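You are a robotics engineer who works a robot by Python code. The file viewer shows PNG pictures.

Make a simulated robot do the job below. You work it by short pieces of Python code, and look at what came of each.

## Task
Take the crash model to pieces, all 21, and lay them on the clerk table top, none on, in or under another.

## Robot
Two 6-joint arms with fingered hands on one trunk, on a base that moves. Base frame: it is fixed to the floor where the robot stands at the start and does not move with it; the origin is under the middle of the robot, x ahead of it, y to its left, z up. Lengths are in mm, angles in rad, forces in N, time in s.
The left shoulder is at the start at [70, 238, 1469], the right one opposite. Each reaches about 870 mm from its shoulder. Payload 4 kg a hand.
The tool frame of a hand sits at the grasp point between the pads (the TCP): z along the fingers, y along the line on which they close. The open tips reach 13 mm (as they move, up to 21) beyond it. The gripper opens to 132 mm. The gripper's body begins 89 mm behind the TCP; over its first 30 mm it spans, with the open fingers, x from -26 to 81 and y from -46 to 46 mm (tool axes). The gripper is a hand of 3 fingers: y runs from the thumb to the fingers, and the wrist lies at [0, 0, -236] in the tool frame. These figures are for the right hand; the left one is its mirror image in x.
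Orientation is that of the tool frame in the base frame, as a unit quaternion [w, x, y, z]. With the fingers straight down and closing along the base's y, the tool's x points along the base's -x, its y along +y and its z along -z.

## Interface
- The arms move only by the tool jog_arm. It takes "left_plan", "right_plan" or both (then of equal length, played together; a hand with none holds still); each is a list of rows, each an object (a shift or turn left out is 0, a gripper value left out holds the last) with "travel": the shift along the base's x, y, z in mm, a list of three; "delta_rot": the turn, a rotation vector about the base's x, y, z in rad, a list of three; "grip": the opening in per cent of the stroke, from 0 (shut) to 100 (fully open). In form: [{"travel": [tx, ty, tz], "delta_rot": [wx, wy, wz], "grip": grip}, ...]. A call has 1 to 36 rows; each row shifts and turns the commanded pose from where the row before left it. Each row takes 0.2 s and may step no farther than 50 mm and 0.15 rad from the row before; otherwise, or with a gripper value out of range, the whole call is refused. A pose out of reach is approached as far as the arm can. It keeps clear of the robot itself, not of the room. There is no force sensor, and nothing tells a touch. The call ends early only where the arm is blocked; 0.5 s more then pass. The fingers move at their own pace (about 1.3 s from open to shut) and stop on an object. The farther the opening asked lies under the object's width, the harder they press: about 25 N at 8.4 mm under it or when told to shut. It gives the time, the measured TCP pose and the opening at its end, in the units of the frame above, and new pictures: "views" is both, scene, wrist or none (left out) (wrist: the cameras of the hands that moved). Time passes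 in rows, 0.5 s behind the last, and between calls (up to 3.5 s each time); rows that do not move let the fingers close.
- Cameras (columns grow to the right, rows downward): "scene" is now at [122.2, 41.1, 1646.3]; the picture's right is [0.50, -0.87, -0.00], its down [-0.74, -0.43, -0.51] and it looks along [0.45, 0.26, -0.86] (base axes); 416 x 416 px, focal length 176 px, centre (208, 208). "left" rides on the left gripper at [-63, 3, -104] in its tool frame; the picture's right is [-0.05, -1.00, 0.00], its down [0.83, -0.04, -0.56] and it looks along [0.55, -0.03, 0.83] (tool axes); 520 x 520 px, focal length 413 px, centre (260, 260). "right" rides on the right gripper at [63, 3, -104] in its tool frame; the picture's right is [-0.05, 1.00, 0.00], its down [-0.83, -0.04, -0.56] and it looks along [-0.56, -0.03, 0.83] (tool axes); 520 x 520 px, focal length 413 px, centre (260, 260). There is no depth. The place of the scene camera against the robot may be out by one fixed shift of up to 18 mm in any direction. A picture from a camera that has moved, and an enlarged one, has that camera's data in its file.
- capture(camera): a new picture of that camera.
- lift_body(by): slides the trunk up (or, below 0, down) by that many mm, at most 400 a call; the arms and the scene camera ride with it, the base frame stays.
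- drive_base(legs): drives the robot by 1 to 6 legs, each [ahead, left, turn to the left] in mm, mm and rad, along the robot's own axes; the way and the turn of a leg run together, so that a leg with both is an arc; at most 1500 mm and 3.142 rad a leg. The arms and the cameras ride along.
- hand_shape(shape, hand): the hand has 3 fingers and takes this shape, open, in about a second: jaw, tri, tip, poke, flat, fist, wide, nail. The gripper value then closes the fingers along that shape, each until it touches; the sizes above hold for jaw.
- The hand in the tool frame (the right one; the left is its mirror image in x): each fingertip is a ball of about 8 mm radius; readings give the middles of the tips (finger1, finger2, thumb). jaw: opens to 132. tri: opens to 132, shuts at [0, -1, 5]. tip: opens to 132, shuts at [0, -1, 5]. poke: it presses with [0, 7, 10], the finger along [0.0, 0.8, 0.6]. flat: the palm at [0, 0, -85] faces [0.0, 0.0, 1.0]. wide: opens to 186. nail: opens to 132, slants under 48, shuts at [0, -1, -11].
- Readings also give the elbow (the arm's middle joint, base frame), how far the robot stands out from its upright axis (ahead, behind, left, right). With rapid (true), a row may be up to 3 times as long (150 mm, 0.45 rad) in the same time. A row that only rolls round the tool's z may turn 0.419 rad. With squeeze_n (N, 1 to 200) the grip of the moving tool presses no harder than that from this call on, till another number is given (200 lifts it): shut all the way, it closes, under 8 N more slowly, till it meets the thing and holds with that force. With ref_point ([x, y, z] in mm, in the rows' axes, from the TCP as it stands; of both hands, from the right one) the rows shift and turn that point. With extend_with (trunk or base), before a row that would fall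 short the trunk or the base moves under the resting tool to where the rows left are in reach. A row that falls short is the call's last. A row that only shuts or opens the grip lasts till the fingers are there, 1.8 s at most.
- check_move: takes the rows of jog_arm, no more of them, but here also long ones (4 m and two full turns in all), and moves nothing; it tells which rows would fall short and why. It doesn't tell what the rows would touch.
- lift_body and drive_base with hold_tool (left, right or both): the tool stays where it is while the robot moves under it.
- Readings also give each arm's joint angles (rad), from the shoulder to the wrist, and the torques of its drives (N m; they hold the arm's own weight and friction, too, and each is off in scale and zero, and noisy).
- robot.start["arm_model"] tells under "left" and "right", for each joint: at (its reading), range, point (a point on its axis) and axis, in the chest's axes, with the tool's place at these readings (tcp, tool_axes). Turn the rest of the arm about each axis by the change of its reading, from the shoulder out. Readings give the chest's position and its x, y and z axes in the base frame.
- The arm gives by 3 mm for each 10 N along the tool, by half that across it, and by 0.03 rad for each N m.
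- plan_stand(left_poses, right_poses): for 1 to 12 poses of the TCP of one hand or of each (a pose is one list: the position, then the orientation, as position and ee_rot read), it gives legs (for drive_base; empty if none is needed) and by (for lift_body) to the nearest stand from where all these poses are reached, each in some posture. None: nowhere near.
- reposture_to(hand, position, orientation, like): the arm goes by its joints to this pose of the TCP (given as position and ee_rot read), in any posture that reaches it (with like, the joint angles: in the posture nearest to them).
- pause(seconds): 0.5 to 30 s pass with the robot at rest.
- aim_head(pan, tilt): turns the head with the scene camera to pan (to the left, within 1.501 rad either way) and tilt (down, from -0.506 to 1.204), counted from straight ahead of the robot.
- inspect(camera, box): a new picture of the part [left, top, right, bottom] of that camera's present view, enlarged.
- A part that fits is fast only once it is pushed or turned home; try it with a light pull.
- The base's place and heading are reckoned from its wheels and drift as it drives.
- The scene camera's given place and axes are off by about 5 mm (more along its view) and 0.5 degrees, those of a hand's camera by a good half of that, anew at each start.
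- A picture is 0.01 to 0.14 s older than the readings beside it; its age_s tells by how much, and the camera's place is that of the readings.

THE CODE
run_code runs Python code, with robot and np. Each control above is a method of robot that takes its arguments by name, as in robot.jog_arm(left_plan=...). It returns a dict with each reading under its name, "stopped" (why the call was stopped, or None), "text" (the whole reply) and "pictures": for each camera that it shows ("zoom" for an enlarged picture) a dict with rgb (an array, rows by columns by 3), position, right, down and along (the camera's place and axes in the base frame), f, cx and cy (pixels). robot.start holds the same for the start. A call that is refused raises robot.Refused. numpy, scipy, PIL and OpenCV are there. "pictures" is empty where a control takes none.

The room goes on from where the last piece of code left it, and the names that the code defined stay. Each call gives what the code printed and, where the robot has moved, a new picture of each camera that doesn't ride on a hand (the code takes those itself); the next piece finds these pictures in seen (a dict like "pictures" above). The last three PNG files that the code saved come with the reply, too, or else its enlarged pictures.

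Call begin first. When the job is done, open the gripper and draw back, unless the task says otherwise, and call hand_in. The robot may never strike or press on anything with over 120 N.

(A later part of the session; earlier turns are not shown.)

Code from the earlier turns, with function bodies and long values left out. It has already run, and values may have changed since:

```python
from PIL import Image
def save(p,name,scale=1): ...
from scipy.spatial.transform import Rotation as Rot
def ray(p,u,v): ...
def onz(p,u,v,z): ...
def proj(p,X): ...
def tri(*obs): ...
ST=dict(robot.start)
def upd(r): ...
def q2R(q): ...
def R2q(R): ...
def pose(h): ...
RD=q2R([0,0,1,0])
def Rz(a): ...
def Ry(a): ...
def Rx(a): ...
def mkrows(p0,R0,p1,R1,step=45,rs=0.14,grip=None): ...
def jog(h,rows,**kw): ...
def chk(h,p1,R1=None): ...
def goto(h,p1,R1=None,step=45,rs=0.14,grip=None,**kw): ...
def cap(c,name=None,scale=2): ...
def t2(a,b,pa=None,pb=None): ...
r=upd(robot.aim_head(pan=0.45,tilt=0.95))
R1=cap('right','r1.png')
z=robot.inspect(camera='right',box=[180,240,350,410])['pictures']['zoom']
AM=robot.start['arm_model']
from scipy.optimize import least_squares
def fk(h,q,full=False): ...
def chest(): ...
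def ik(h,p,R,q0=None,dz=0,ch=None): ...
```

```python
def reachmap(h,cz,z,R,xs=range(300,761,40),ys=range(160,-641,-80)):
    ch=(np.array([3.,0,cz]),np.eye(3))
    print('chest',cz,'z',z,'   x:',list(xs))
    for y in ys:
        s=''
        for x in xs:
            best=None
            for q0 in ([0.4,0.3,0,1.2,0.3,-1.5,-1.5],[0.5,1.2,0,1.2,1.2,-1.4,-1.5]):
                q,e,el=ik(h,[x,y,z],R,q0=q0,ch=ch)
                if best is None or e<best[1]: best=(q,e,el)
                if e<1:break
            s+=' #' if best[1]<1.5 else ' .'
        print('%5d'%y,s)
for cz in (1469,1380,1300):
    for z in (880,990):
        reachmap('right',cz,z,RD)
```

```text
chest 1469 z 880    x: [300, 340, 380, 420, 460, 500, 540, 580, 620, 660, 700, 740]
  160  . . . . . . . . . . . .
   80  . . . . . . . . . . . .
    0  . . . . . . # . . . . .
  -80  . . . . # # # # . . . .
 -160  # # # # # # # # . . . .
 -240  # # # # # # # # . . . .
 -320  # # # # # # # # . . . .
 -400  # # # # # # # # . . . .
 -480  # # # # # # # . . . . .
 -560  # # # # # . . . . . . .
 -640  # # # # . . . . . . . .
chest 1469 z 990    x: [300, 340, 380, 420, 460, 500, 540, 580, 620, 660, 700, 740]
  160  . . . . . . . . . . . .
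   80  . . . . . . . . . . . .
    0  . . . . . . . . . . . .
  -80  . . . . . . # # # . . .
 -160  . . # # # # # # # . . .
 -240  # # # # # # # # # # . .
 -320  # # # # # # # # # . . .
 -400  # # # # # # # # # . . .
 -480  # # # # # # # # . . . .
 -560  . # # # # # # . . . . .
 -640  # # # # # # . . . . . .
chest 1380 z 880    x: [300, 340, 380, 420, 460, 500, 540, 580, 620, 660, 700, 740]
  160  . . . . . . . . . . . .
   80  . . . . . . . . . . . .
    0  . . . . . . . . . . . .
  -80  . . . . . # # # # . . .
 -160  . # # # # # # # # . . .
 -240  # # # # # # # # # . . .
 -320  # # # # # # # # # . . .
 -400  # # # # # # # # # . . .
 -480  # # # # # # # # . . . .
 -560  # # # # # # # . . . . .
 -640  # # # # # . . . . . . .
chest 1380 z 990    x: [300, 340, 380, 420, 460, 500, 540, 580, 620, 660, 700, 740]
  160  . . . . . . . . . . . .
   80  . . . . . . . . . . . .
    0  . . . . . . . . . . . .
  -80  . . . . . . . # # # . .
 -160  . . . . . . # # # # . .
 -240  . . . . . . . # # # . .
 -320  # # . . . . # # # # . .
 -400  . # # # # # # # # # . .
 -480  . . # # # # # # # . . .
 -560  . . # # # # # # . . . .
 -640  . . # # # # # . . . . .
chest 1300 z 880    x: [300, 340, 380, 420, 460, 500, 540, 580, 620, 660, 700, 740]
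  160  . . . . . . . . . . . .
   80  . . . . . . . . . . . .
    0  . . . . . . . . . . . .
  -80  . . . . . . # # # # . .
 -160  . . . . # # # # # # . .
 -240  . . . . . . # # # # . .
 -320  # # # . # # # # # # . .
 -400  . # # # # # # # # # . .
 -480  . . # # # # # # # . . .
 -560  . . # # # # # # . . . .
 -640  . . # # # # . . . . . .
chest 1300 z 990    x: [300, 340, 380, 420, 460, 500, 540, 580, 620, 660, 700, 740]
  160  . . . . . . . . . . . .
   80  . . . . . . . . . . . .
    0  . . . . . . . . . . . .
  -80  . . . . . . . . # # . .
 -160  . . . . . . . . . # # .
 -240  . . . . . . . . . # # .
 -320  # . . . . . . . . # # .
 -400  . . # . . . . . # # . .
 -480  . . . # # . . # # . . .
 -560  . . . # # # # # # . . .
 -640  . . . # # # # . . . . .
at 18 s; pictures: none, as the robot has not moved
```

```python
def RW(h,yaw=0,tilt=0,spin=0):
    # yaw: heading of lean in base frame; spin: roll about tool axis (about up), tilt: lean forward
    base=RD if h=='left' else Rz(180)*RD
    return Rz(yaw)*Ry(-tilt)*Rz(spin)*base
def reachmap(h,cz,zs,R,xs=range(300,781,40),ys=range(80,-641,-80)):
    ch=(np.array([3.,0,cz]),np.eye(3))
    print('chest',cz,'z',zs,'   x:',list(xs))
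    for y in ys:
        s=''
        for z in zs:
          for x in xs:
            best=None
            for q0 in ([0.4,0.3,0,1.2,0.3,-1.5,1.5],[0.5,1.2,0,1.2,1.2,-1.4,1.5]):
                q,e,el=ik(h,[x,y,z],R,q0=q0,ch=ch)
                if best is None or e<best[1]: best=(q,e,el)
                if e<1:break
            s+=' #' if best[1]<1.5 else ' .'
          s+='   |  '
        print('%5d'%y,s)
for cz in (1469,1400):
    for t in (15,30):
        print('tilt',t);reachmap('right',cz,(880,1000),RW('right',0,t))
```

```text
tilt 15
chest 1469 z (880, 1000)    x: [300, 340, 380, 420, 460, 500, 540, 580, 620, 660, 700, 740, 780]
   80  . . . . . . . . . . . . .   |   . . . . . . . . . . . . .   |  
    0  . . . . . . . . . . . . .   |   . . . . . . . . . # . . .   |  
  -80  . . . . . # # # # . . . .   |   . . . . . . . # # # # . .   |  
 -160  # # # # # # # # # . . . .   |   . . . # # # # # # # # . .   |  
 -240  # # # # # # # # # # . . .   |   # # # # # # # # # # # . .   |  
 -320  # # # # # # # # # . . . .   |   # # # # # # # # # # # . .   |  
 -400  # # # # # # # # # . . . .   |   . # # # # # # # # # # . .   |  
 -480  # # # # # # # # . . . . .   |   . . # # # # # # # # . . .   |  
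 -560  # # # # # # # . . . . . .   |   . . # # # # # # # . . . .   |  
 -640  # # # # # . . . . . . . .   |   . . # # # # # . . . . . .   |  
tilt 30
chest 1469 z (880, 1000)    x: [300, 340, 380, 420, 460, 500, 540, 580, 620, 660, 700, 740, 780]
   80  . . . . . . . . . . . . .   |   . . . . . . . . . . . . .   |  
    0  . . . . . . . . . . . . .   |   . . . . . . . . . . . . .   |  
  -80  . . . . . . # # # # . . .   |   . . . . . . . . # # # # .   |  
 -160  # # # # # # # # # # . . .   |   . . . . # # # # # # # # .   |  
 -240  # # # # # # # # # # # . .   |   # # # # # # # # # # # # .   |  
 -320  # # # # # # # # # # . . .   |   # # # # # # # # # # # # .   |  
 -400  # # # # # # # # # # . . .   |   . # # # # # # # # # # # .   |  
 -480  # # # # # # # # # . . . .   |   . . . # # # # # # # # . .   |  
 -560  # # # # # # # # . . . . .   |   . . . # # # # # # # . . .   |  
 -640  # # # # # # . . . . . . .   |   . . . # # # # # . . . . .   |  
tilt 15
chest 1400 z (880, 1000)    x: [300, 340, 380, 420, 460, 500, 540, 580, 620, 660, 700, 740, 780]
   80  . . . . . . . . . . . . .   |   . . . . . . . . . . . . .   |  
    0  . . . . . . . . . . . . .   |   . . . . . . . . . . # . .   |  
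  -80  . . . . . . # # # # . . .   |   . . . . . . . . # # # . .   |  
 -160  . . # # # # # # # # . . .   |   . . . . # # # # # # # # .   |  
 -240  # # # # # # # # # # # . .   |   . # # # # # # # # # # # .   |  
 -320  # # # # # # # # # # . . .   |   # # # # # # # # # # # # .   |  
 -400  # # # # # # # # # # . . .   |   . . # # # # # # # # # . .   |  
 -480  # # # # # # # # # . . . .   |   . . . # # # # # # # . . .   |  
 -560  . # # # # # # # . . . . .   |   . . . . # # # # # . . . .   |  
 -640  # # # # # # . . . . . . .   |   . . . # # # # # . . . . .   |  
tilt 30
chest 1400 z (880, 1000)    x: [300, 340, 380, 420, 460, 500, 540, 580, 620, 660, 700, 740, 780]
   80  . . . . . . . . . . . . .   |   . . . . . . . . . . . . .   |  
    0  . . . . . . . . . . . . .   |   . . . . . . . . . . . # .   |  
  -80  . . . . . . . # # # # . .   |   . . . . . . . . . # # # .   |  
 -160  . . # # # # # # # # # . .   |   . . . . . . # # # # # # #   |  
 -240  # # # # # # # # # # # # .   |   . . # # # # # # # # # # #   |  
 -320  # # # # # # # # # # # . .   |   . # # # # # # # # # # # #   |  
 -400  # # # # # # # # # # # . .   |   . . . # # # # # # # # # .   |  
 -480  . # # # # # # # # # . . .   |   . . . . # # # # # # # # .   |  
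 -560  . # # # # # # # # . . . .   |   . . . . . # # # # # # . .   |  
 -640  . # # # # # # . . . . . .   |   . . . . # # # # # . . . .   |
at 18 s; pictures: none, as the robot has not moved
```

```python
goto('left',[520,330,1100],RW('left',0,25))
goto('right',[520,-330,1080],RW('right',0,25,150))
goto('right',[520,-330,1080],RW('right',0,25,75))
goto('right',[520,-330,1080],RW('right',0,25,0))
print(ST['left_joint angles'],ST['right_joint angles'],ST['stands out'],ST['left_position'],ST['right_position'])
r=upd(robot.drive_base(legs=[[0,0,float(np.radians(22.3))],[0,364,0],[85,0,0]]))
print(r['text'])
r=upd(robot.aim_head(pan=-0.1,tilt=1.05))
```

```text
[0.119, 0.457, 0.0, 2.016, 0.436, -1.655, 1.758] [0.08, 0.433, 0.0, 1.983, 0.401, -1.588, 1.744] [546.0, 235.0, 447.0, 439.0] [519.3, 330.3, 1101.6] [518.7, -331.0, 1079.7]
time: 30.8
left_position: [301.5, 865.7, 1100.8]
left_ee_rot: [0.21, -0.184, 0.959, 0.04]
left_opening: 132.0
left_shape: jaw
left_fingertips: [[-12.2, 73.7, 5.0], [11.6, 73.6, 5.0], [0.1, -74.5, 3.6]]
left_joint angles: [0.117, 0.457, 0.0, 2.016, 0.438, -1.656, 1.758]
left_joint torques: [8.66, 4.22, 0.13, 4.45, -0.02, 0.27, 0.15]
left_elbow: [-80.2, 762.9, 1187.7]
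right_position: [550.6, 252.9, 1078.1]
right_ee_rot: [-0.04, 0.958, 0.186, 0.213]
right_opening: 132.2
right_shape: jaw
right_fingertips: [[12.3, 74.1, 4.9], [-11.4, 74.1, 4.0], [0.4, -74.8, 3.6]]
right_joint angles: [0.082, 0.431, 0.0, 1.984, 0.4, -1.588, 1.74]
right_joint torques: [8.13, 6.07, -0.09, 5.57, 0.06, 0.47, 0.1]
right_elbow: [196.3, 64.2, 1181.2]
trunk travel left (down, up): [-914.0, 26.0]
robot x, y, heading: [-57.7, 359.9, 0.383]
stands out: [550.0, 259.0, 448.0, 439.0]
chest position: [-51.6, 365.3, 1467.2]
chest axes: [[0.9267, 0.3757, -0.0049], [-0.3757, 0.9268, -0.0001], [0.0045, 0.002, 1.0]]
head pan, tilt: [0.45, 0.949]
at 32 s; pictures: scene
```

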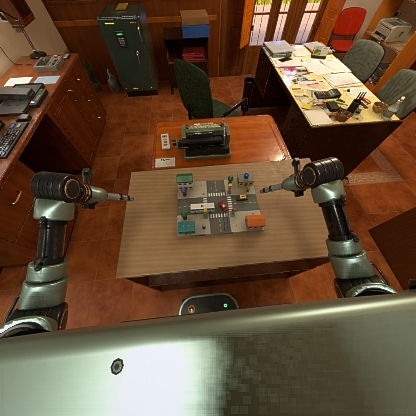

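```python
H=21.0; O=np.array([538.2,507.5,0.])
def T(u,v,z): return O+Rz(H).apply([u,v,z])
def Ti(p): return Rz(H).inv().apply(np.array(p,float)-O)
def W(h,tilt=25,yaw=0,spin=0): return RW(h,H+yaw,tilt,spin)
print(Ti(ST['right_position']),Ti(ST['robot x, y, heading'][:2]+[0]))
for p in [T(0,-130,1060),T(30,-30,1060),T(-60,-130,1060),T(60,-130,1060)]:
    print(ik('right',p,W('right',33)))
goto('right',T(50,-140,1060),W('right',33))
A1=cap('right','a.png')
goto('right',T(-50,-140,1060),W('right',33))
A2=cap('right','b.png')
```

```text
[ -82.7 -241.4 1079.4] [-609.5   75.8    0. ]
(array([ 0.2, -0.1,  0. ,  1.7, -0.1, -1.4,  1.6]), np.float64(1.2444135842552223e-11), array([ 183.3,  227.7, 1165.4]))
(array([ 0.3, -0.3,  0. ,  1.5, -0.4, -1.3,  1.6]), np.float64(2.743469899101115e-13), array([ 175. ,  314.2, 1194. ]))
(array([ 0.1, -0.1,  0. ,  2. , -0.1, -1.4,  1.6]), np.float64(1.0578639906043141e-11), array([ 128.5,  214.5, 1152.7]))
(array([ 0.4, -0.1,  0. ,  1.5, -0.1, -1.3,  1.6]), np.float64(1.3684849078223993e-13), array([ 235.4,  242.4, 1188.9]))
goto err [-0.8 -0.5  3.1] 0.25891894377010216
at 35 s; pictures: scene, a.png, b.png
```

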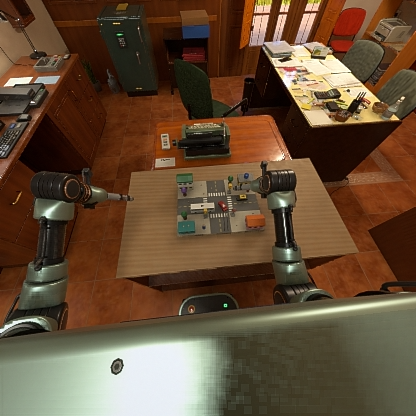

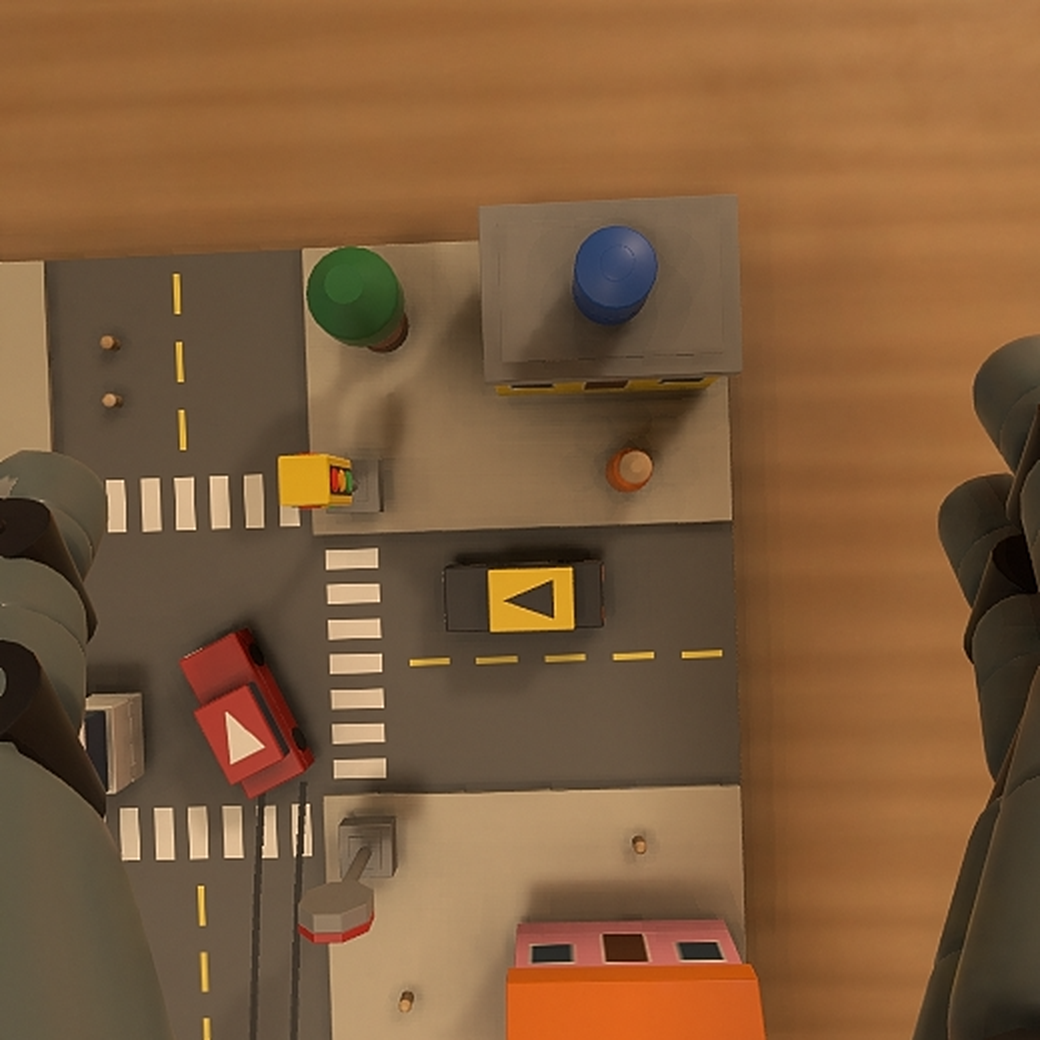

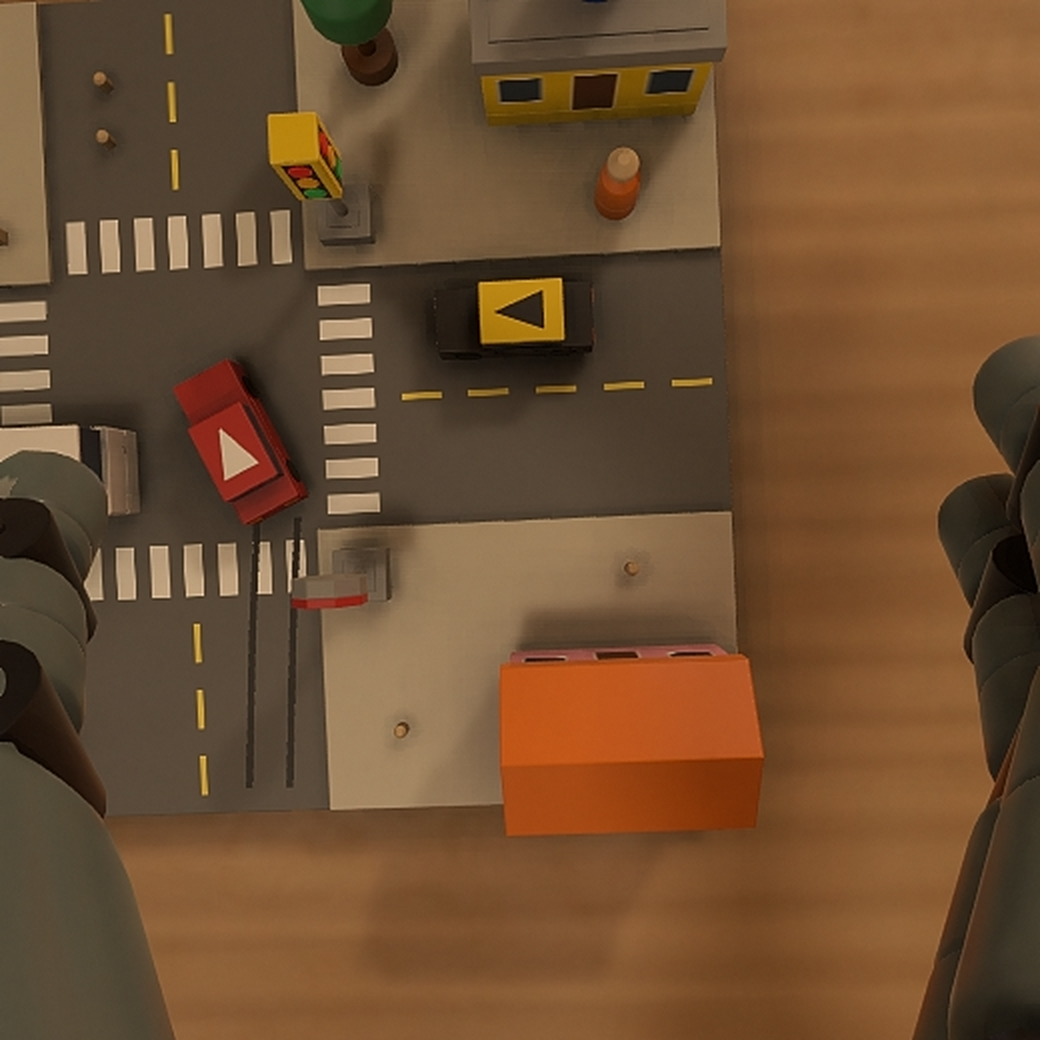

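```python
def tt(a,b,pa,pb):
    X,e=tri((pa,a[0]/2,a[1]/2),(pb,b[0]/2,b[1]/2)); return Ti(X),e
def oz(p,a,z): return Ti(onz(p,a[0]/2,a[1]/2,z))
pts={'curbA':((313,535),(304,269)),'curbB':((733,521),(720,246)),'curbC':((324,796),(317,529)),'curbD':((741,785),(731,511)),
'peg':((639,845),(631,568)),'peg2':((405,1002),(401,730)),'peg3':((107,342),(100,78)),'peg4':((110,400),(102,136)),
'dash':((701,654),(691,382)),'dash2':((429,662),(421,396)),
'fig top':((635,467),(624,161)),'tl top a':((277,455),(268,115)),'tl top c':((329,507),(320,161)),
'taxi a':((487,568),(478,281)),'taxi c':((575,630),(565,340)),'taxi body a':((445,565),(435,288)),'taxi body c':((605,626),(594,346)),
'red tri tip':((228,711),(221,428)),'red a':((179,661),(173,391)),'red c':((251,798),(249,524)),'red d':((312,764),(307,493)),'red b':((240,631),(231,359)),
'grey roof nl':((485,381),(473,56)),'grey roof nr':((742,372),(727,46)),'yellow base l':((497,395),(487,125)),'yellow base r':((706,388),(695,114)),
'orange fl':((508,968),(500,665)),'orange fr':((752,965),(748,656)),'sign top':((336,932),(329,596)),'pink base l':((518,924),(513,653))}
for k,(a,b) in pts.items(): print(k,*tt(a,b,A1,A2))
print(Ti(A1['position']),Ti(A2['position']),ST['right_position'])
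```

```text
curbA [ 39.4 -55.4 870.2] [0.3 0.3]
curbB [  39.1 -212.6  871.3] [0.4 0.4]
curbC [-59.6 -55.7 870.5] [0.3 0.3]
curbD [ -59.9 -212.9  868.9] [0.3 0.3]
peg [ -79.4 -173.7  874.4] [0.2 0.2]
peg2 [-136.8  -84.6  873.8] [0. 0.]
peg3 [114.7  18.4 873.4] [0.1 0.1]
peg4 [ 93.1  18.7 872.9] [0.2 0.2]
dash [ -10.5 -200.   867.9] [0.2 0.2]
dash2 [-10.5 -97.3 867.1] [0.2 0.2]
fig top [  58.9 -174.1  904.6] [0.1 0.1]
tl top a [ 64.8 -65.6 938.2] [0.1 0.1]
tl top c [ 48.9 -81.3 941.3] [0.2 0.2]
taxi a [  26.  -122.5  889. ] [0. 0.]
taxi c [   3.3 -152.5  890.1] [0.2 0.2]
taxi body a [  27.  -106.2  879.5] [0.3 0.3]
taxi body c [   2.8 -163.5  879.1] [0.4 0.4]
red tri tip [-21.7 -28.2 890. ] [0.2 0.2]
red a [ -5.5  -5.6 877.3] [0.1 0.1]
red c [-56.5 -32.  879.5] [0.5 0.5]
red d [-45.9 -53.5 875.1] [0.1 0.1]
red b [  5.1 -28.9 878.3] [0.5 0.5]
grey roof nl [  86.3 -126.6  923.7] [0. 0.]
grey roof nr [  86.3 -206.3  920.1] [0.1 0.1]
yellow base l [  89.2 -127.3  871.2] [0. 0.]
yellow base r [  88.6 -204.9  871. ] [0.1 0.1]
orange fl [-108.2 -125.3  903.2] [0.4 0.4]
orange fr [-108.3 -207.8  904. ] [0.6 0.6]
sign top [-79.5 -75.9 933.2] [0.1 0.1]
pink base l [-110.  -127.9  870.2] [0.1 0.1]
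[  46.1 -144.4 1179.6] [ -56.4 -143.3 1182.9] [540.9, 358.4, 1063.1]
at 35 s; pictures: none, as the robot has not moved
```

```python
r=upd(robot.drive_base(legs=[[30,0,0]]))
print(ST['robot x, y, heading'],Ti(ST['robot x, y, heading'][:2]+[0]))
def grip(h,g,n=1,**kw):
    return upd(robot.jog_arm(**{h+'_plan':[{'grip':float(g)}]*n},**kw))
ims=[]
for sh in('jaw','tri','tip'):
    upd(robot.hand_shape(shape=sh,hand='right'))
    for g in(35,10):
        grip('right',g); print(sh,g,ST['right_opening'],ST['right_fingertips'])
        ims.append(cap('right')['rgb'])
Image.fromarray(np.vstack([np.hstack(ims[0::2]),np.hstack(ims[1::2])]).astype(np.uint8)).save('a.png')
```

```text
[-30.5, 374.1, 0.386] [-578.7   79.3    0. ]
jaw 35 45.5 [[11.9, 30.5, 4.7], [-11.7, 30.8, 5.1], [-0.6, -31.9, 4.1]]
jaw 10 14.2 [[11.9, 12.8, 5.1], [-11.9, 13.2, 4.7], [-0.2, -14.9, 2.4]]
tri 35 44.8 [[12.3, 30.4, 5.5], [-11.9, 30.3, 4.2], [0.5, -31.6, 4.6]]
tri 10 12.4 [[11.8, 15.5, 5.0], [-12.0, 15.1, 4.9], [-0.5, -15.1, 4.4]]
tip 35 45.1 [[11.9, 30.1, 5.1], [-11.7, 29.9, 5.1], [-0.4, -32.0, 3.8]]
tip 10 11.9 [[12.1, 14.8, 6.0], [-11.4, 14.6, 5.7], [-0.3, -15.1, 3.7]]
at 51 s; pictures: scene, a.png
```

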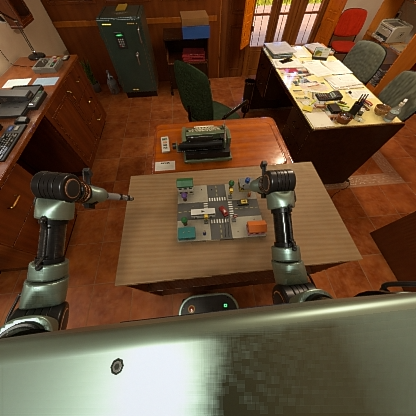

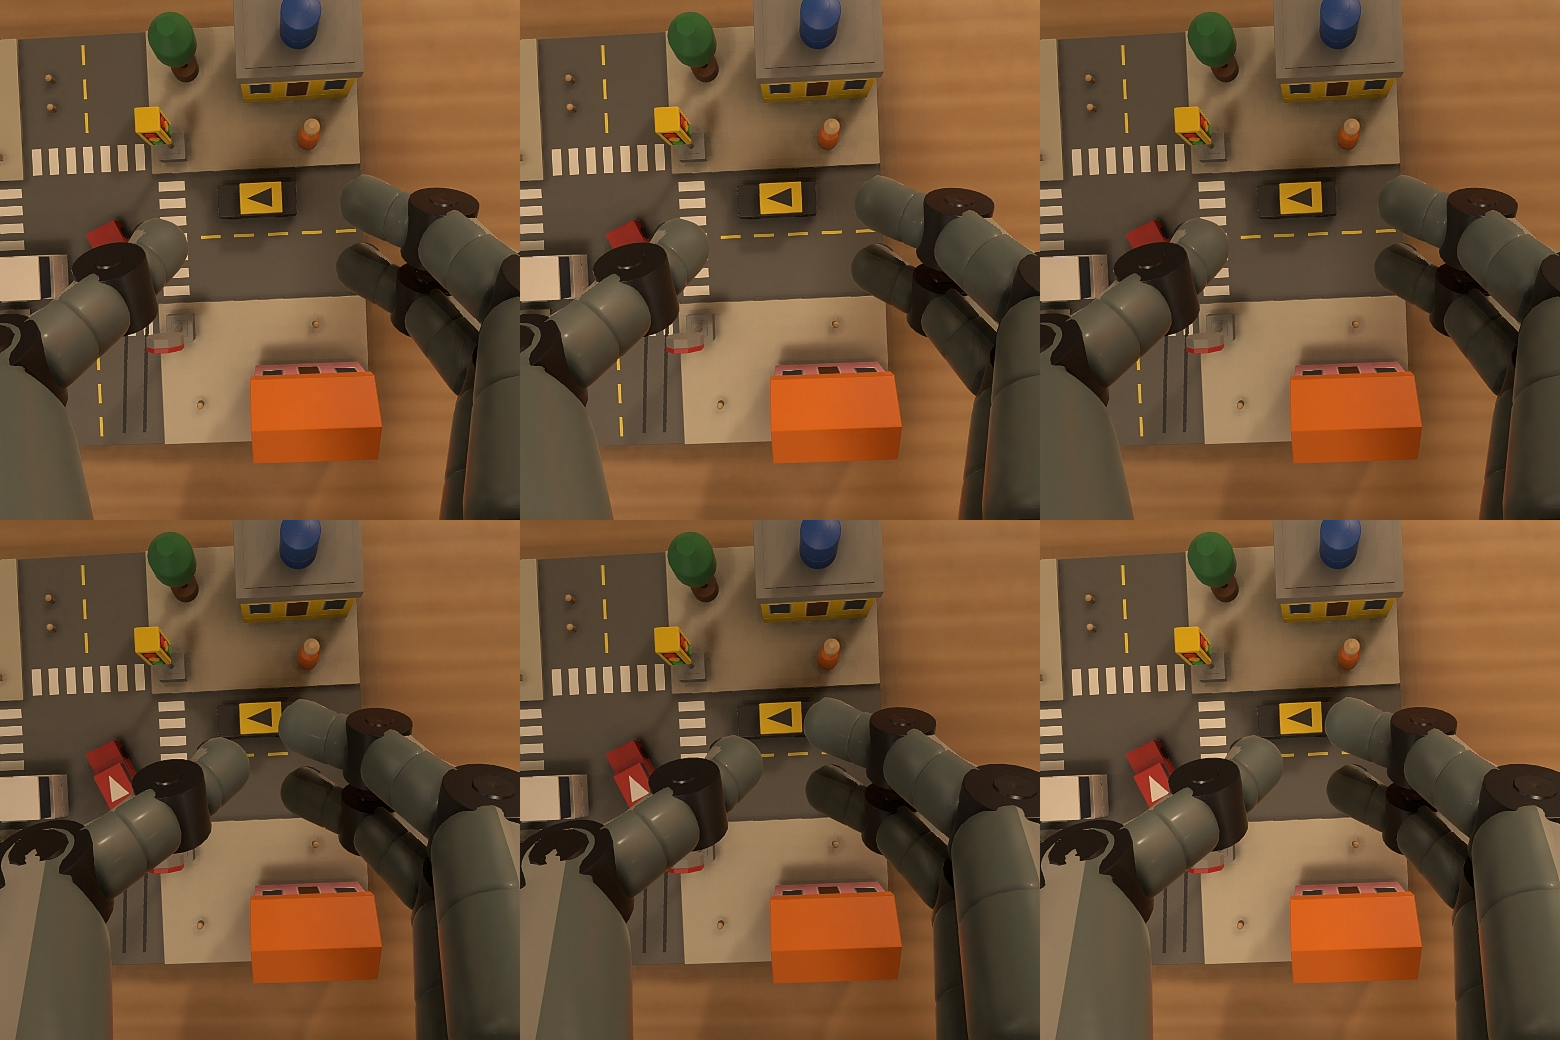

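```python
from PIL import ImageDraw
upd(robot.hand_shape(shape='jaw',hand='right'))
grip('right',30); upd(robot.pause(seconds=0.5))
def tool2base(h,x):
    p,R=pose(h); return p+R.apply(x)
def overlay(p,h=None,pts=(),name='a.png',scale=2,segs=()):
    im=Image.fromarray(np.asarray(p['rgb']).astype(np.uint8)); im=im.resize((im.width*scale,im.height*scale),Image.LANCZOS); d=ImageDraw.Draw(im)
    if h:
        for t in ST[h+'_fingertips']:
            X=tool2base(h,t); c=proj(p,X)*scale; r=8*p['f']*scale/((X-p['position'])@p['along'])
            d.ellipse([c[0]-r,c[1]-r,c[0]+r,c[1]+r],outline=(0,255,255))
    for q in pts:
        c=proj(p,T(*q))*scale; d.line([c[0]-7,c[1],c[0]+7,c[1]],fill=(255,0,255)); d.line([c[0],c[1]-7,c[0],c[1]+7],fill=(255,0,255))
    for a,b in segs:
        a=proj(p,T(*a))*scale;b=proj(p,T(*b))*scale; d.line([*a,*b],fill=(0,255,0))
    im.save(name)
A3=cap('right')
overlay(A3,'right',[(39.4,-55.4,870.2),(39.1,-212.6,871),(-59.6,-55.7,870.5),(-59.9,-212.9,869),(-136.8,-84.6,873.8),(114.7,18.4,873.4),(58.9,-174.1,904.6)])
p,R=pose('right')
def toolplane(P,h,u,v,x=0):
    p,R=pose(h);o,d=ray(P,u,v);o=R.inv().apply(o-p);d=R.inv().apply(d);return o+d*(x-o[0])/d[0]
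for g,l in [(35,[(160,245),(118,282),(25,360)]),(10,[(222,243),(178,275),(60,345)])]:
    print(g,[toolplane(A3,'right',*a) for a in l])
```

```text
35 [array([  0. , -29.2,  -1.6]), array([  0. , -36.4, -19. ]), array([  0. , -48.1, -44.6])]
10 [array([  0. , -11.2,  -2.1]), array([  0. , -21.4, -17. ]), array([  0. , -42.5, -40.7])]
at 55 s; pictures: scene, a.png
```

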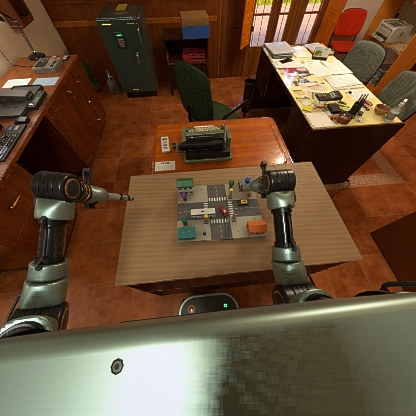

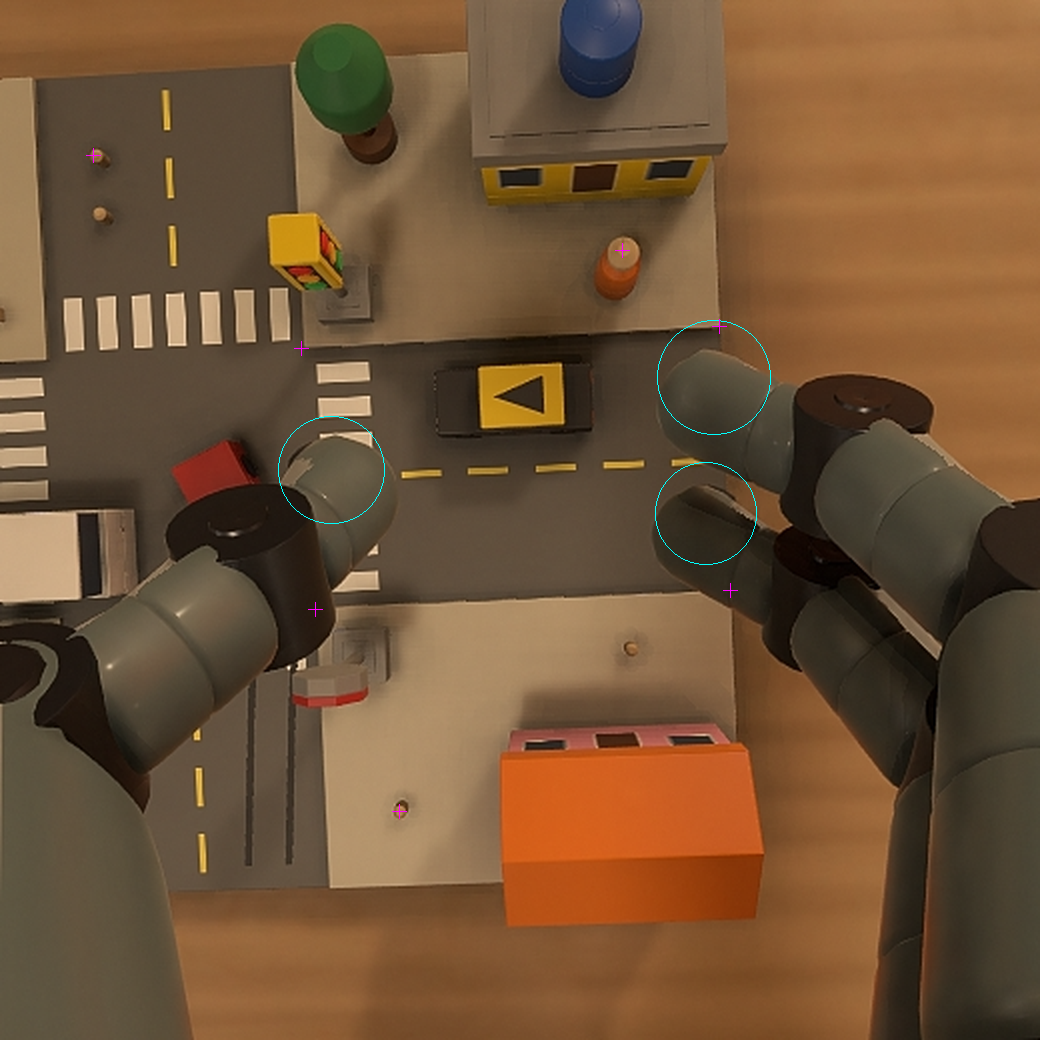

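```python
def shot(h,name=None,wait=0.6):
    upd(robot.pause(seconds=wait))
    P=cap(h,name); p,R=pose(h); P['tp']=p; P['tR']=R; P['h']=h; return P
grip('right',100)
calR=[]
poses=[(T(40,-130,1030),W('right',20)),(T(20,-90,1010),W('right',10,0,40)),(T(-10,-70,1010),W('right',8,0,90)),(T(-60,-90,1010),W('right',8,0,135)),(T(-110,-130,1010),W('right',5,0,180)),(T(-30,-110,1030),W('right',15,0,90)),(T(20,-150,1010),W('right',15,0,0)),(T(20,-200,1010),W('right',15,0,-50)),(T(-20,-130,1000),W('right',35,0,0))]
for p,R in poses:
    q,e,el=ik('right',p,R); print(np.round(q,2).tolist(),round(e,1))
```

```text
[0.4, -0.05, 0.0, 1.47, -0.06, -1.53, 1.59] 0.0
[0.47, -0.14, 0.0, 1.33, -0.14, -1.63, 0.92] 0.0
[0.4, -0.2, 0.0, 1.43, -0.2, -1.69, 0.05] 0.0
[0.24, -0.19, 0.0, 1.66, -0.19, -1.76, -0.79] 0.0
[0.04, -0.4, 0.0, 2.19, -0.79, -2.01, 3.0] 294.8
[0.25, -0.13, 0.0, 1.7, -0.14, -1.69, 0.0] 0.0
[0.39, 0.0, 0.0, 1.45, -0.0, -1.58, 1.59] 0.0
[0.39, 0.13, 0.0, 1.44, 0.12, -1.57, 2.44] 0.0
[0.01, -0.08, 0.0, 1.79, -0.08, -1.19, 1.57] 0.0
at 56 s; pictures: scene
```

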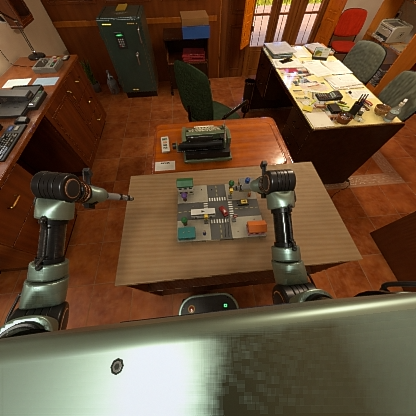

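```python
for p,R in poses:
    goto('right',p,R,step=35,rs=0.12)
    calR.append(shot('right'))
    print(Ti(ST['right_position']),ST['chest position'])
def sheet(ps,name,n=3):
    ims=[np.asarray(p['rgb']).astype(np.uint8) for p in ps]
    while len(ims)%n: ims.append(ims[0]*0)
    Image.fromarray(np.vstack([np.hstack(ims[i:i+n]) for i in range(0,len(ims),n)])).save(name)
sheet(calR,'a.png')
```

```text
goto err [ 1.3 -0.6 -2.7] 0.2707205169356183
[  41.2 -130.9 1027.2] [-26.7, 376.0, 1467.5]
goto err [ 0.2 -0.8  3.1] 0.19799236085551392
[  19.9  -90.9 1013.1] [-26.8, 376.2, 1467.5]
goto err [ 5.  -0.1 -0.2] 7.013341562325923
[  -5.4  -71.8 1009.7] [-27.1, 376.3, 1467.5]
goto err [44.6 36.4 -0.3] 52.06700896347717
[  -5.3  -72.  1009.7] [-27.0, 376.2, 1467.5]
goto err [68.8 83.1  1.1] 88.5610840581093
[ -15.9  -77.  1011.3] [-27.1, 376.2, 1467.5]
goto err [ 2.3  1.3 -2.2] 0.4799742136134361
[ -27.8 -109.9 1027.7] [-27.2, 376.0, 1467.5]
[  19.8 -149.4 1009. ] [-26.9, 375.8, 1467.5]
[  20.6 -199.  1009.3] [-26.7, 375.6, 1467.5]
[ -20.7 -131.  1000.3] [-27.8, 376.3, 1467.6]
at 77 s; pictures: scene, a.png
```

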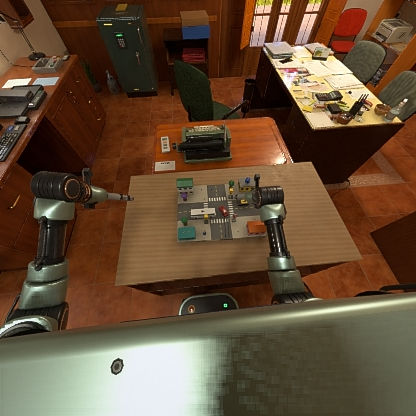

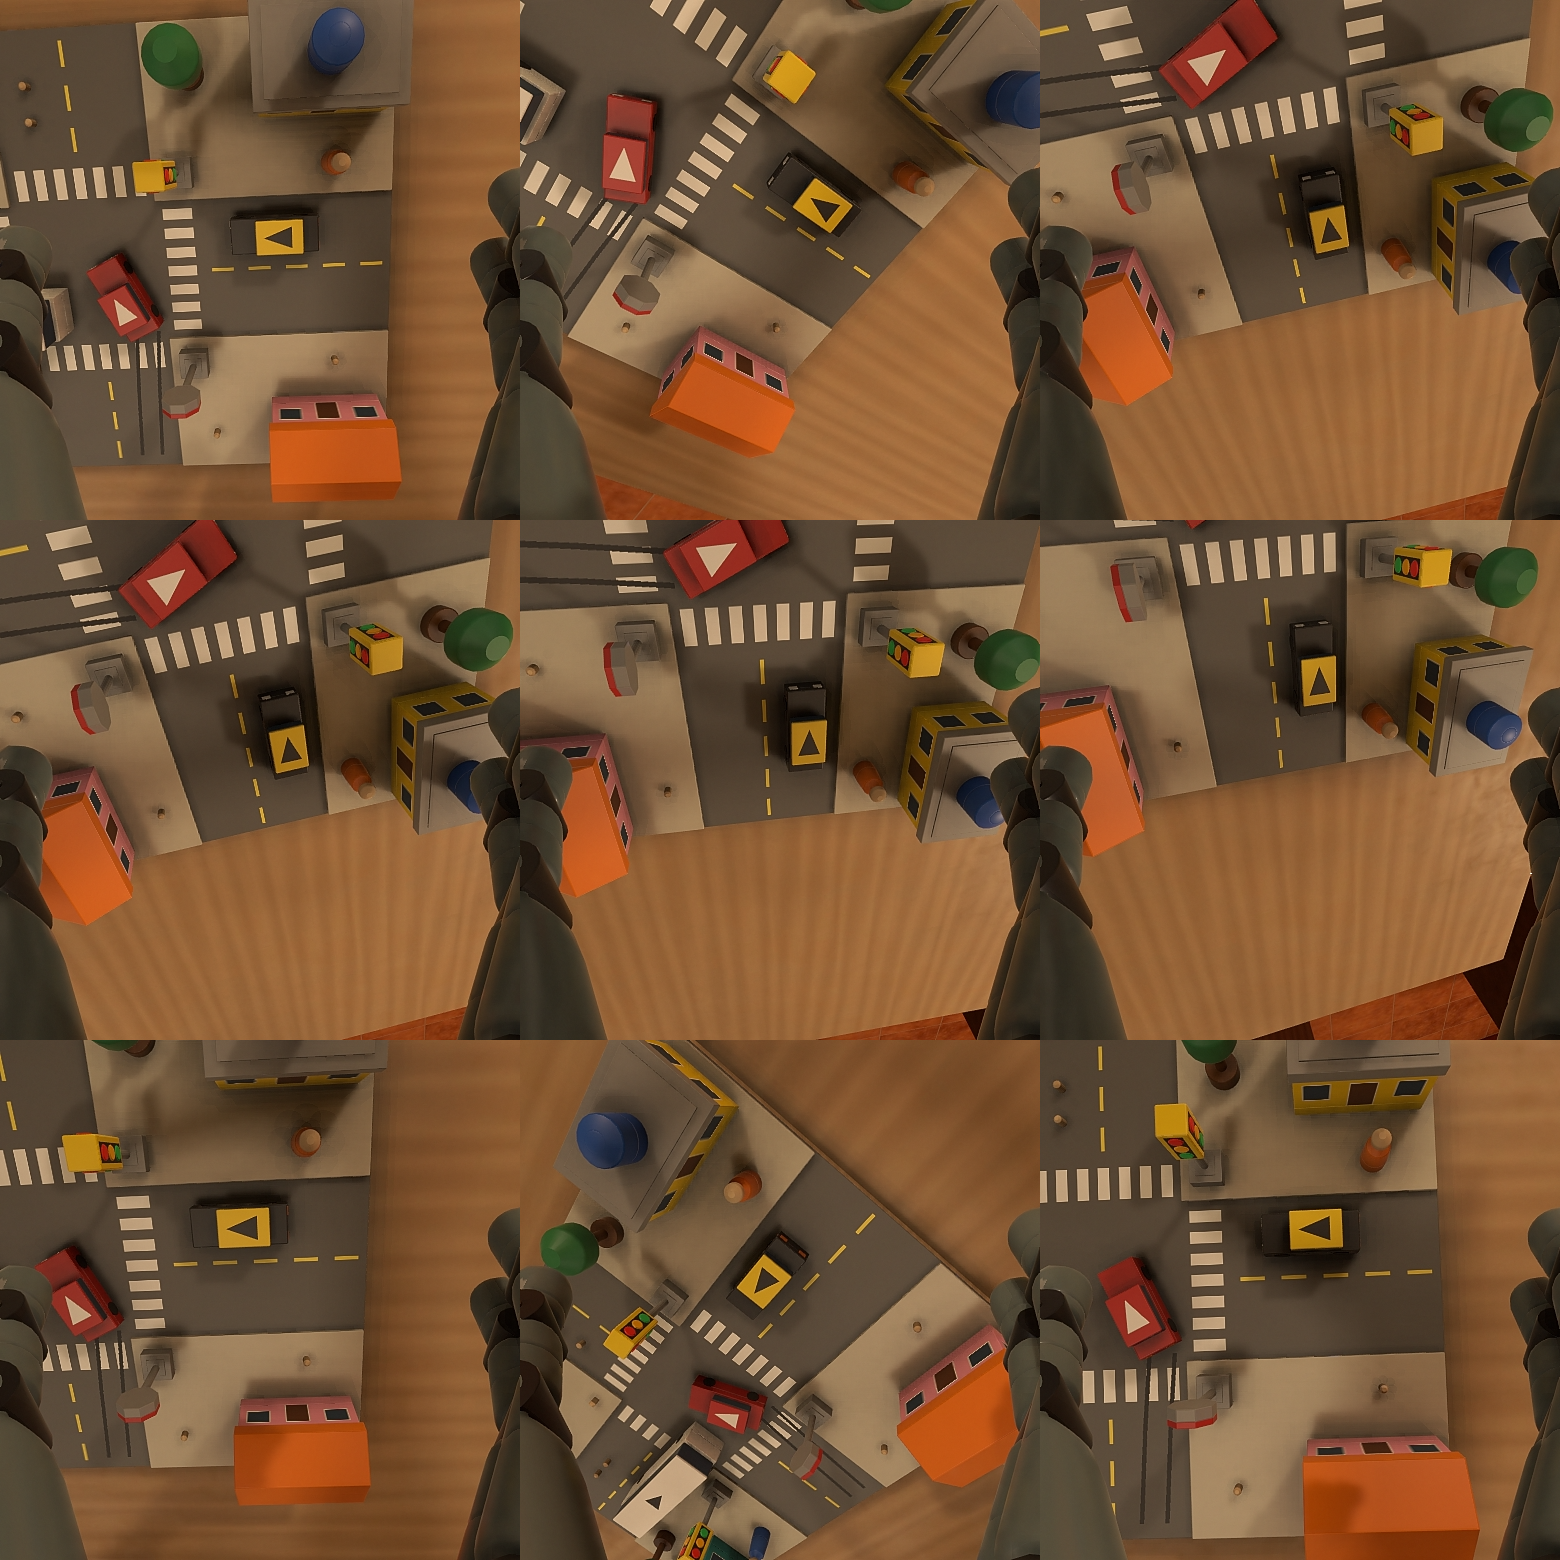

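```python
import cv2
from scipy import ndimage as ndi
def blobs(P,z=866):
    im=np.asarray(P['rgb']).astype(float); r=im[...,0]
    bg=ndi.median_filter(r,size=31)
    m=(r-ndi.grey_opening(r,size=(25,25)))>45
    lab,n=ndi.label(m); out=[]
    for i,sl in enumerate(ndi.find_objects(lab)):
        ys,xs=np.nonzero(lab[sl]==i+1); ys=ys+sl[0].start; xs=xs+sl[1].start
        if len(xs)<12 or len(xs)>900 or xs.min()<2 or ys.min()<2 or xs.max()>517 or ys.max()>517: continue
        X=np.array([Ti(onz(P,x+.5,y+.5,z)) for x,y in zip(xs[::max(1,len(xs)//60)],ys[::max(1,len(xs)//60)])])
        w=np.sqrt(12*np.linalg.eigvalsh(np.cov(X[:,:2].T)))
        ok=(15.5<w[1]<21 and 5.5<w[0]<9.5) or (13<w[1]<17.5 and 1.2<w[0]<4)
        if ok: out.append((xs.mean()+.5,ys.mean()+.5,Ti(onz(P,xs.mean()+.5,ys.mean()+.5,z))))
    return out
def cam_from(P,x):
    # x: mount correction in camera axes (t, rotvec)
    Rm=np.array([P['right'],P['down'],P['along']],float).T
    Q=dict(P); Q['position']=np.array(P['position'])+Rm@x[:3]
    Rn=Rm@Rot.from_rotvec(x[3:6]).as_matrix(); Q['right'],Q['down'],Q['along']=Rn.T
    return Q
def calib(cal,z0=866):
    LM=[];obs=[]
    for k,P in enumerate(cal):
        for u,v,X in blobs(P,z0):
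            d=[np.linalg.norm(X[:2]-l[:2]) for l in LM]
            if d and min(d)<6: j=int(np.argmin(d))
            else: LM.append(X); j=len(LM)-1
            obs.append((k,j,u,v))
    cnt=np.bincount([o[1] for o in obs]); keep=[j for j in range(len(LM)) if cnt[j]>=3]
    obs=[(k,keep.index(j),u,v) for k,j,u,v in obs if j in keep]; LM=np.array([LM[j] for j in keep])
    n=len(cal);m=len(LM); print(m,len(obs),np.bincount([o[0] for o in obs]))
    def f(x):
        L=x[9:9+2*m].reshape(m,2); D=x[9+2*m:].reshape(n,6)
        Lz=x[6]+x[7]*L[:,0]/1000+x[8]*L[:,1]/1000
        LB=O+Rz(H).apply(np.c_[L,Lz])
        Qs=[cam_from(cam_from(P,x[:6]),D[k]) for k,P in enumerate(cal)]
        res=[(proj(Qs[k],LB[j])-[u,v])/0.4 for k,j,u,v in obs]
        return np.r_[np.ravel(res),(D[:,:3]/0.8).ravel(),(D[:,3:]/0.003).ravel(),x[:3]/4,x[3:6]/0.008,x[7:9]/3]
    x0=np.r_[np.zeros(6),z0,0,0,LM[:,:2].ravel(),np.zeros(6*n)]
    s=least_squares(f,x0,loss='soft_l1',x_scale='jac',max_nfev=40)
    cov=np.linalg.inv(s.jac.T@s.jac)
    print('mount',np.round(s.x[:3],2).tolist(),np.round(s.x[3:6],4).tolist(),'z',s.x[6:9],'sd',np.round(np.sqrt(np.diag(cov))[:9],4).tolist())
    print('rms px',0.4*np.sqrt(np.mean(s.fun[:2*len(obs)]**2)))
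    D=s.x[9+2*m:].reshape(n,6); print(np.c_[D[:,:3],D[:,3:]*1000])
    return s.x[:6],s.x[9:9+2*m].reshape(m,2),s.x[6]
xr,LMr,zr=calib(calR); print(LMr.T)
```

```text
code21:13: RuntimeWarning: invalid value encountered in sqrt
  w=np.sqrt(12*np.linalg.eigvalsh(np.cov(X[:,:2].T)))
25 159 [23 17 17 15 15 12 20 17 23]
mount [-0.98, -1.7, -1.64] [0.0023, -0.0009, -0.0015] z [866.    1.2  -0.5] sd [0.9588, 1.4412, 3.626, 0.0022, 0.0035, 0.0056, 2.7544, 2.4873, 2.242]
rms px 0.31699926349526364
[[ 0.3 -0.7  0.3  0.4  0.3 -1.1]
 [ 1.1 -0.1  0.1  0.1  0.8  1.5]
 [-0.3 -0.1  0.1  0.7 -0.2  0.2]
 [-0.2 -0.2  0.1  0.6 -0.4 -0.2]
 [ 0.4 -0.1 -0.2  0.5 -0.2  1.7]
 [-0.3  0.1  0.3  0.1  0.1 -2.5]
 [-0.4  0.4  0.  -0.8  0.4  0. ]
 [-0.1  0.2 -0.1 -0.1 -0.1 -0.7]
 [-0.2  0.3 -1.  -1.1 -0.9  0.5]]
[[ 111.5   85.3   56.8   56.9   56.8   33.2   19.9    6.2   -7.5   -7.4   -7.4   -7.1   -7.4   -7.3  -20.8  -34.1  -47.8  -71.3  -71.4  -71.3  -99.7 -125.3
  -151.5   56.8  -59.3]
 [  -4.3   -4.3  -31.4  -17.7   22.9  -68.3  -68.3  -68.4 -200.8 -174.8 -149.   -68.3 -122.7  -96.8  -68.3  -68.3  -68.3   -4.2  -17.8    9.1   -4.3   -4.3
    -4.4  -45.  -209.2]]
at 77 s; pictures: none, as the robot has not moved
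```

```python
MOUNT={'right':np.array([-0.9,-2.2,-1.6,0.0023,-0.0009,-0.0015]),'left':np.zeros(6)}
def shot(h,name=None,wait=0.5):
    if wait: upd(robot.pause(seconds=wait))
    P=cam_from(cap(h,name),MOUNT[h]); p,R=pose(h); P['tp']=p; P['tR']=R; P['h']=h; return P
cR=[cam_from(P,MOUNT['right']) for P in calR]
def box(u,v,du,dv,z0,z1,a=0):
    c=[np.array([u,v,0])+Rz(a).apply([su*du/2,sv*dv/2,0]) for su,sv in[(-1,-1),(1,-1),(1,1),(-1,1)]]
    s=[]
    for i in range(4):
        A,B=c[i],c[(i+1)%4]
        s+=[(A+[0,0,z0],B+[0,0,z0]),(A+[0,0,z1],B+[0,0,z1]),(A+[0,0,z0],A+[0,0,z1])]
    return s
def cyl(u,v,r,z0,z1):
    s=[]
    for z in(z0,z1):
        c=[np.array([u+r*np.cos(t),v+r*np.sin(t),z]) for t in np.linspace(0,2*np.pi,17)]
        s+=list(zip(c[:-1],c[1:]))
    return s
segs=box(-132,-168,50,78,869,901)+box(-132,-168,54,84,901,908)+box(115.5,-168,50,78,869,912)+box(115.5,-168,54,82,912,920)+cyl(115.5,-168,12,920,944)+box(60,-74,16,16,909,939)+box(60,-74,20,20,869,877)+cyl(62,-175,7,869,902)+box(17.5,-136,24,58,866,878)+box(-25,-31,25,57,866,878,27+90)+cyl(128,-85,16,900,916)+box(-75,-76,6,23,908,932)
overlay(cR[8],None,name='a.png',segs=segs);overlay(cR[4],None,name='b.png',segs=segs);overlay(cR[7],None,name='c.png',segs=segs)
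```

```text
at 77 s; pictures: a.png, b.png, c.png
```

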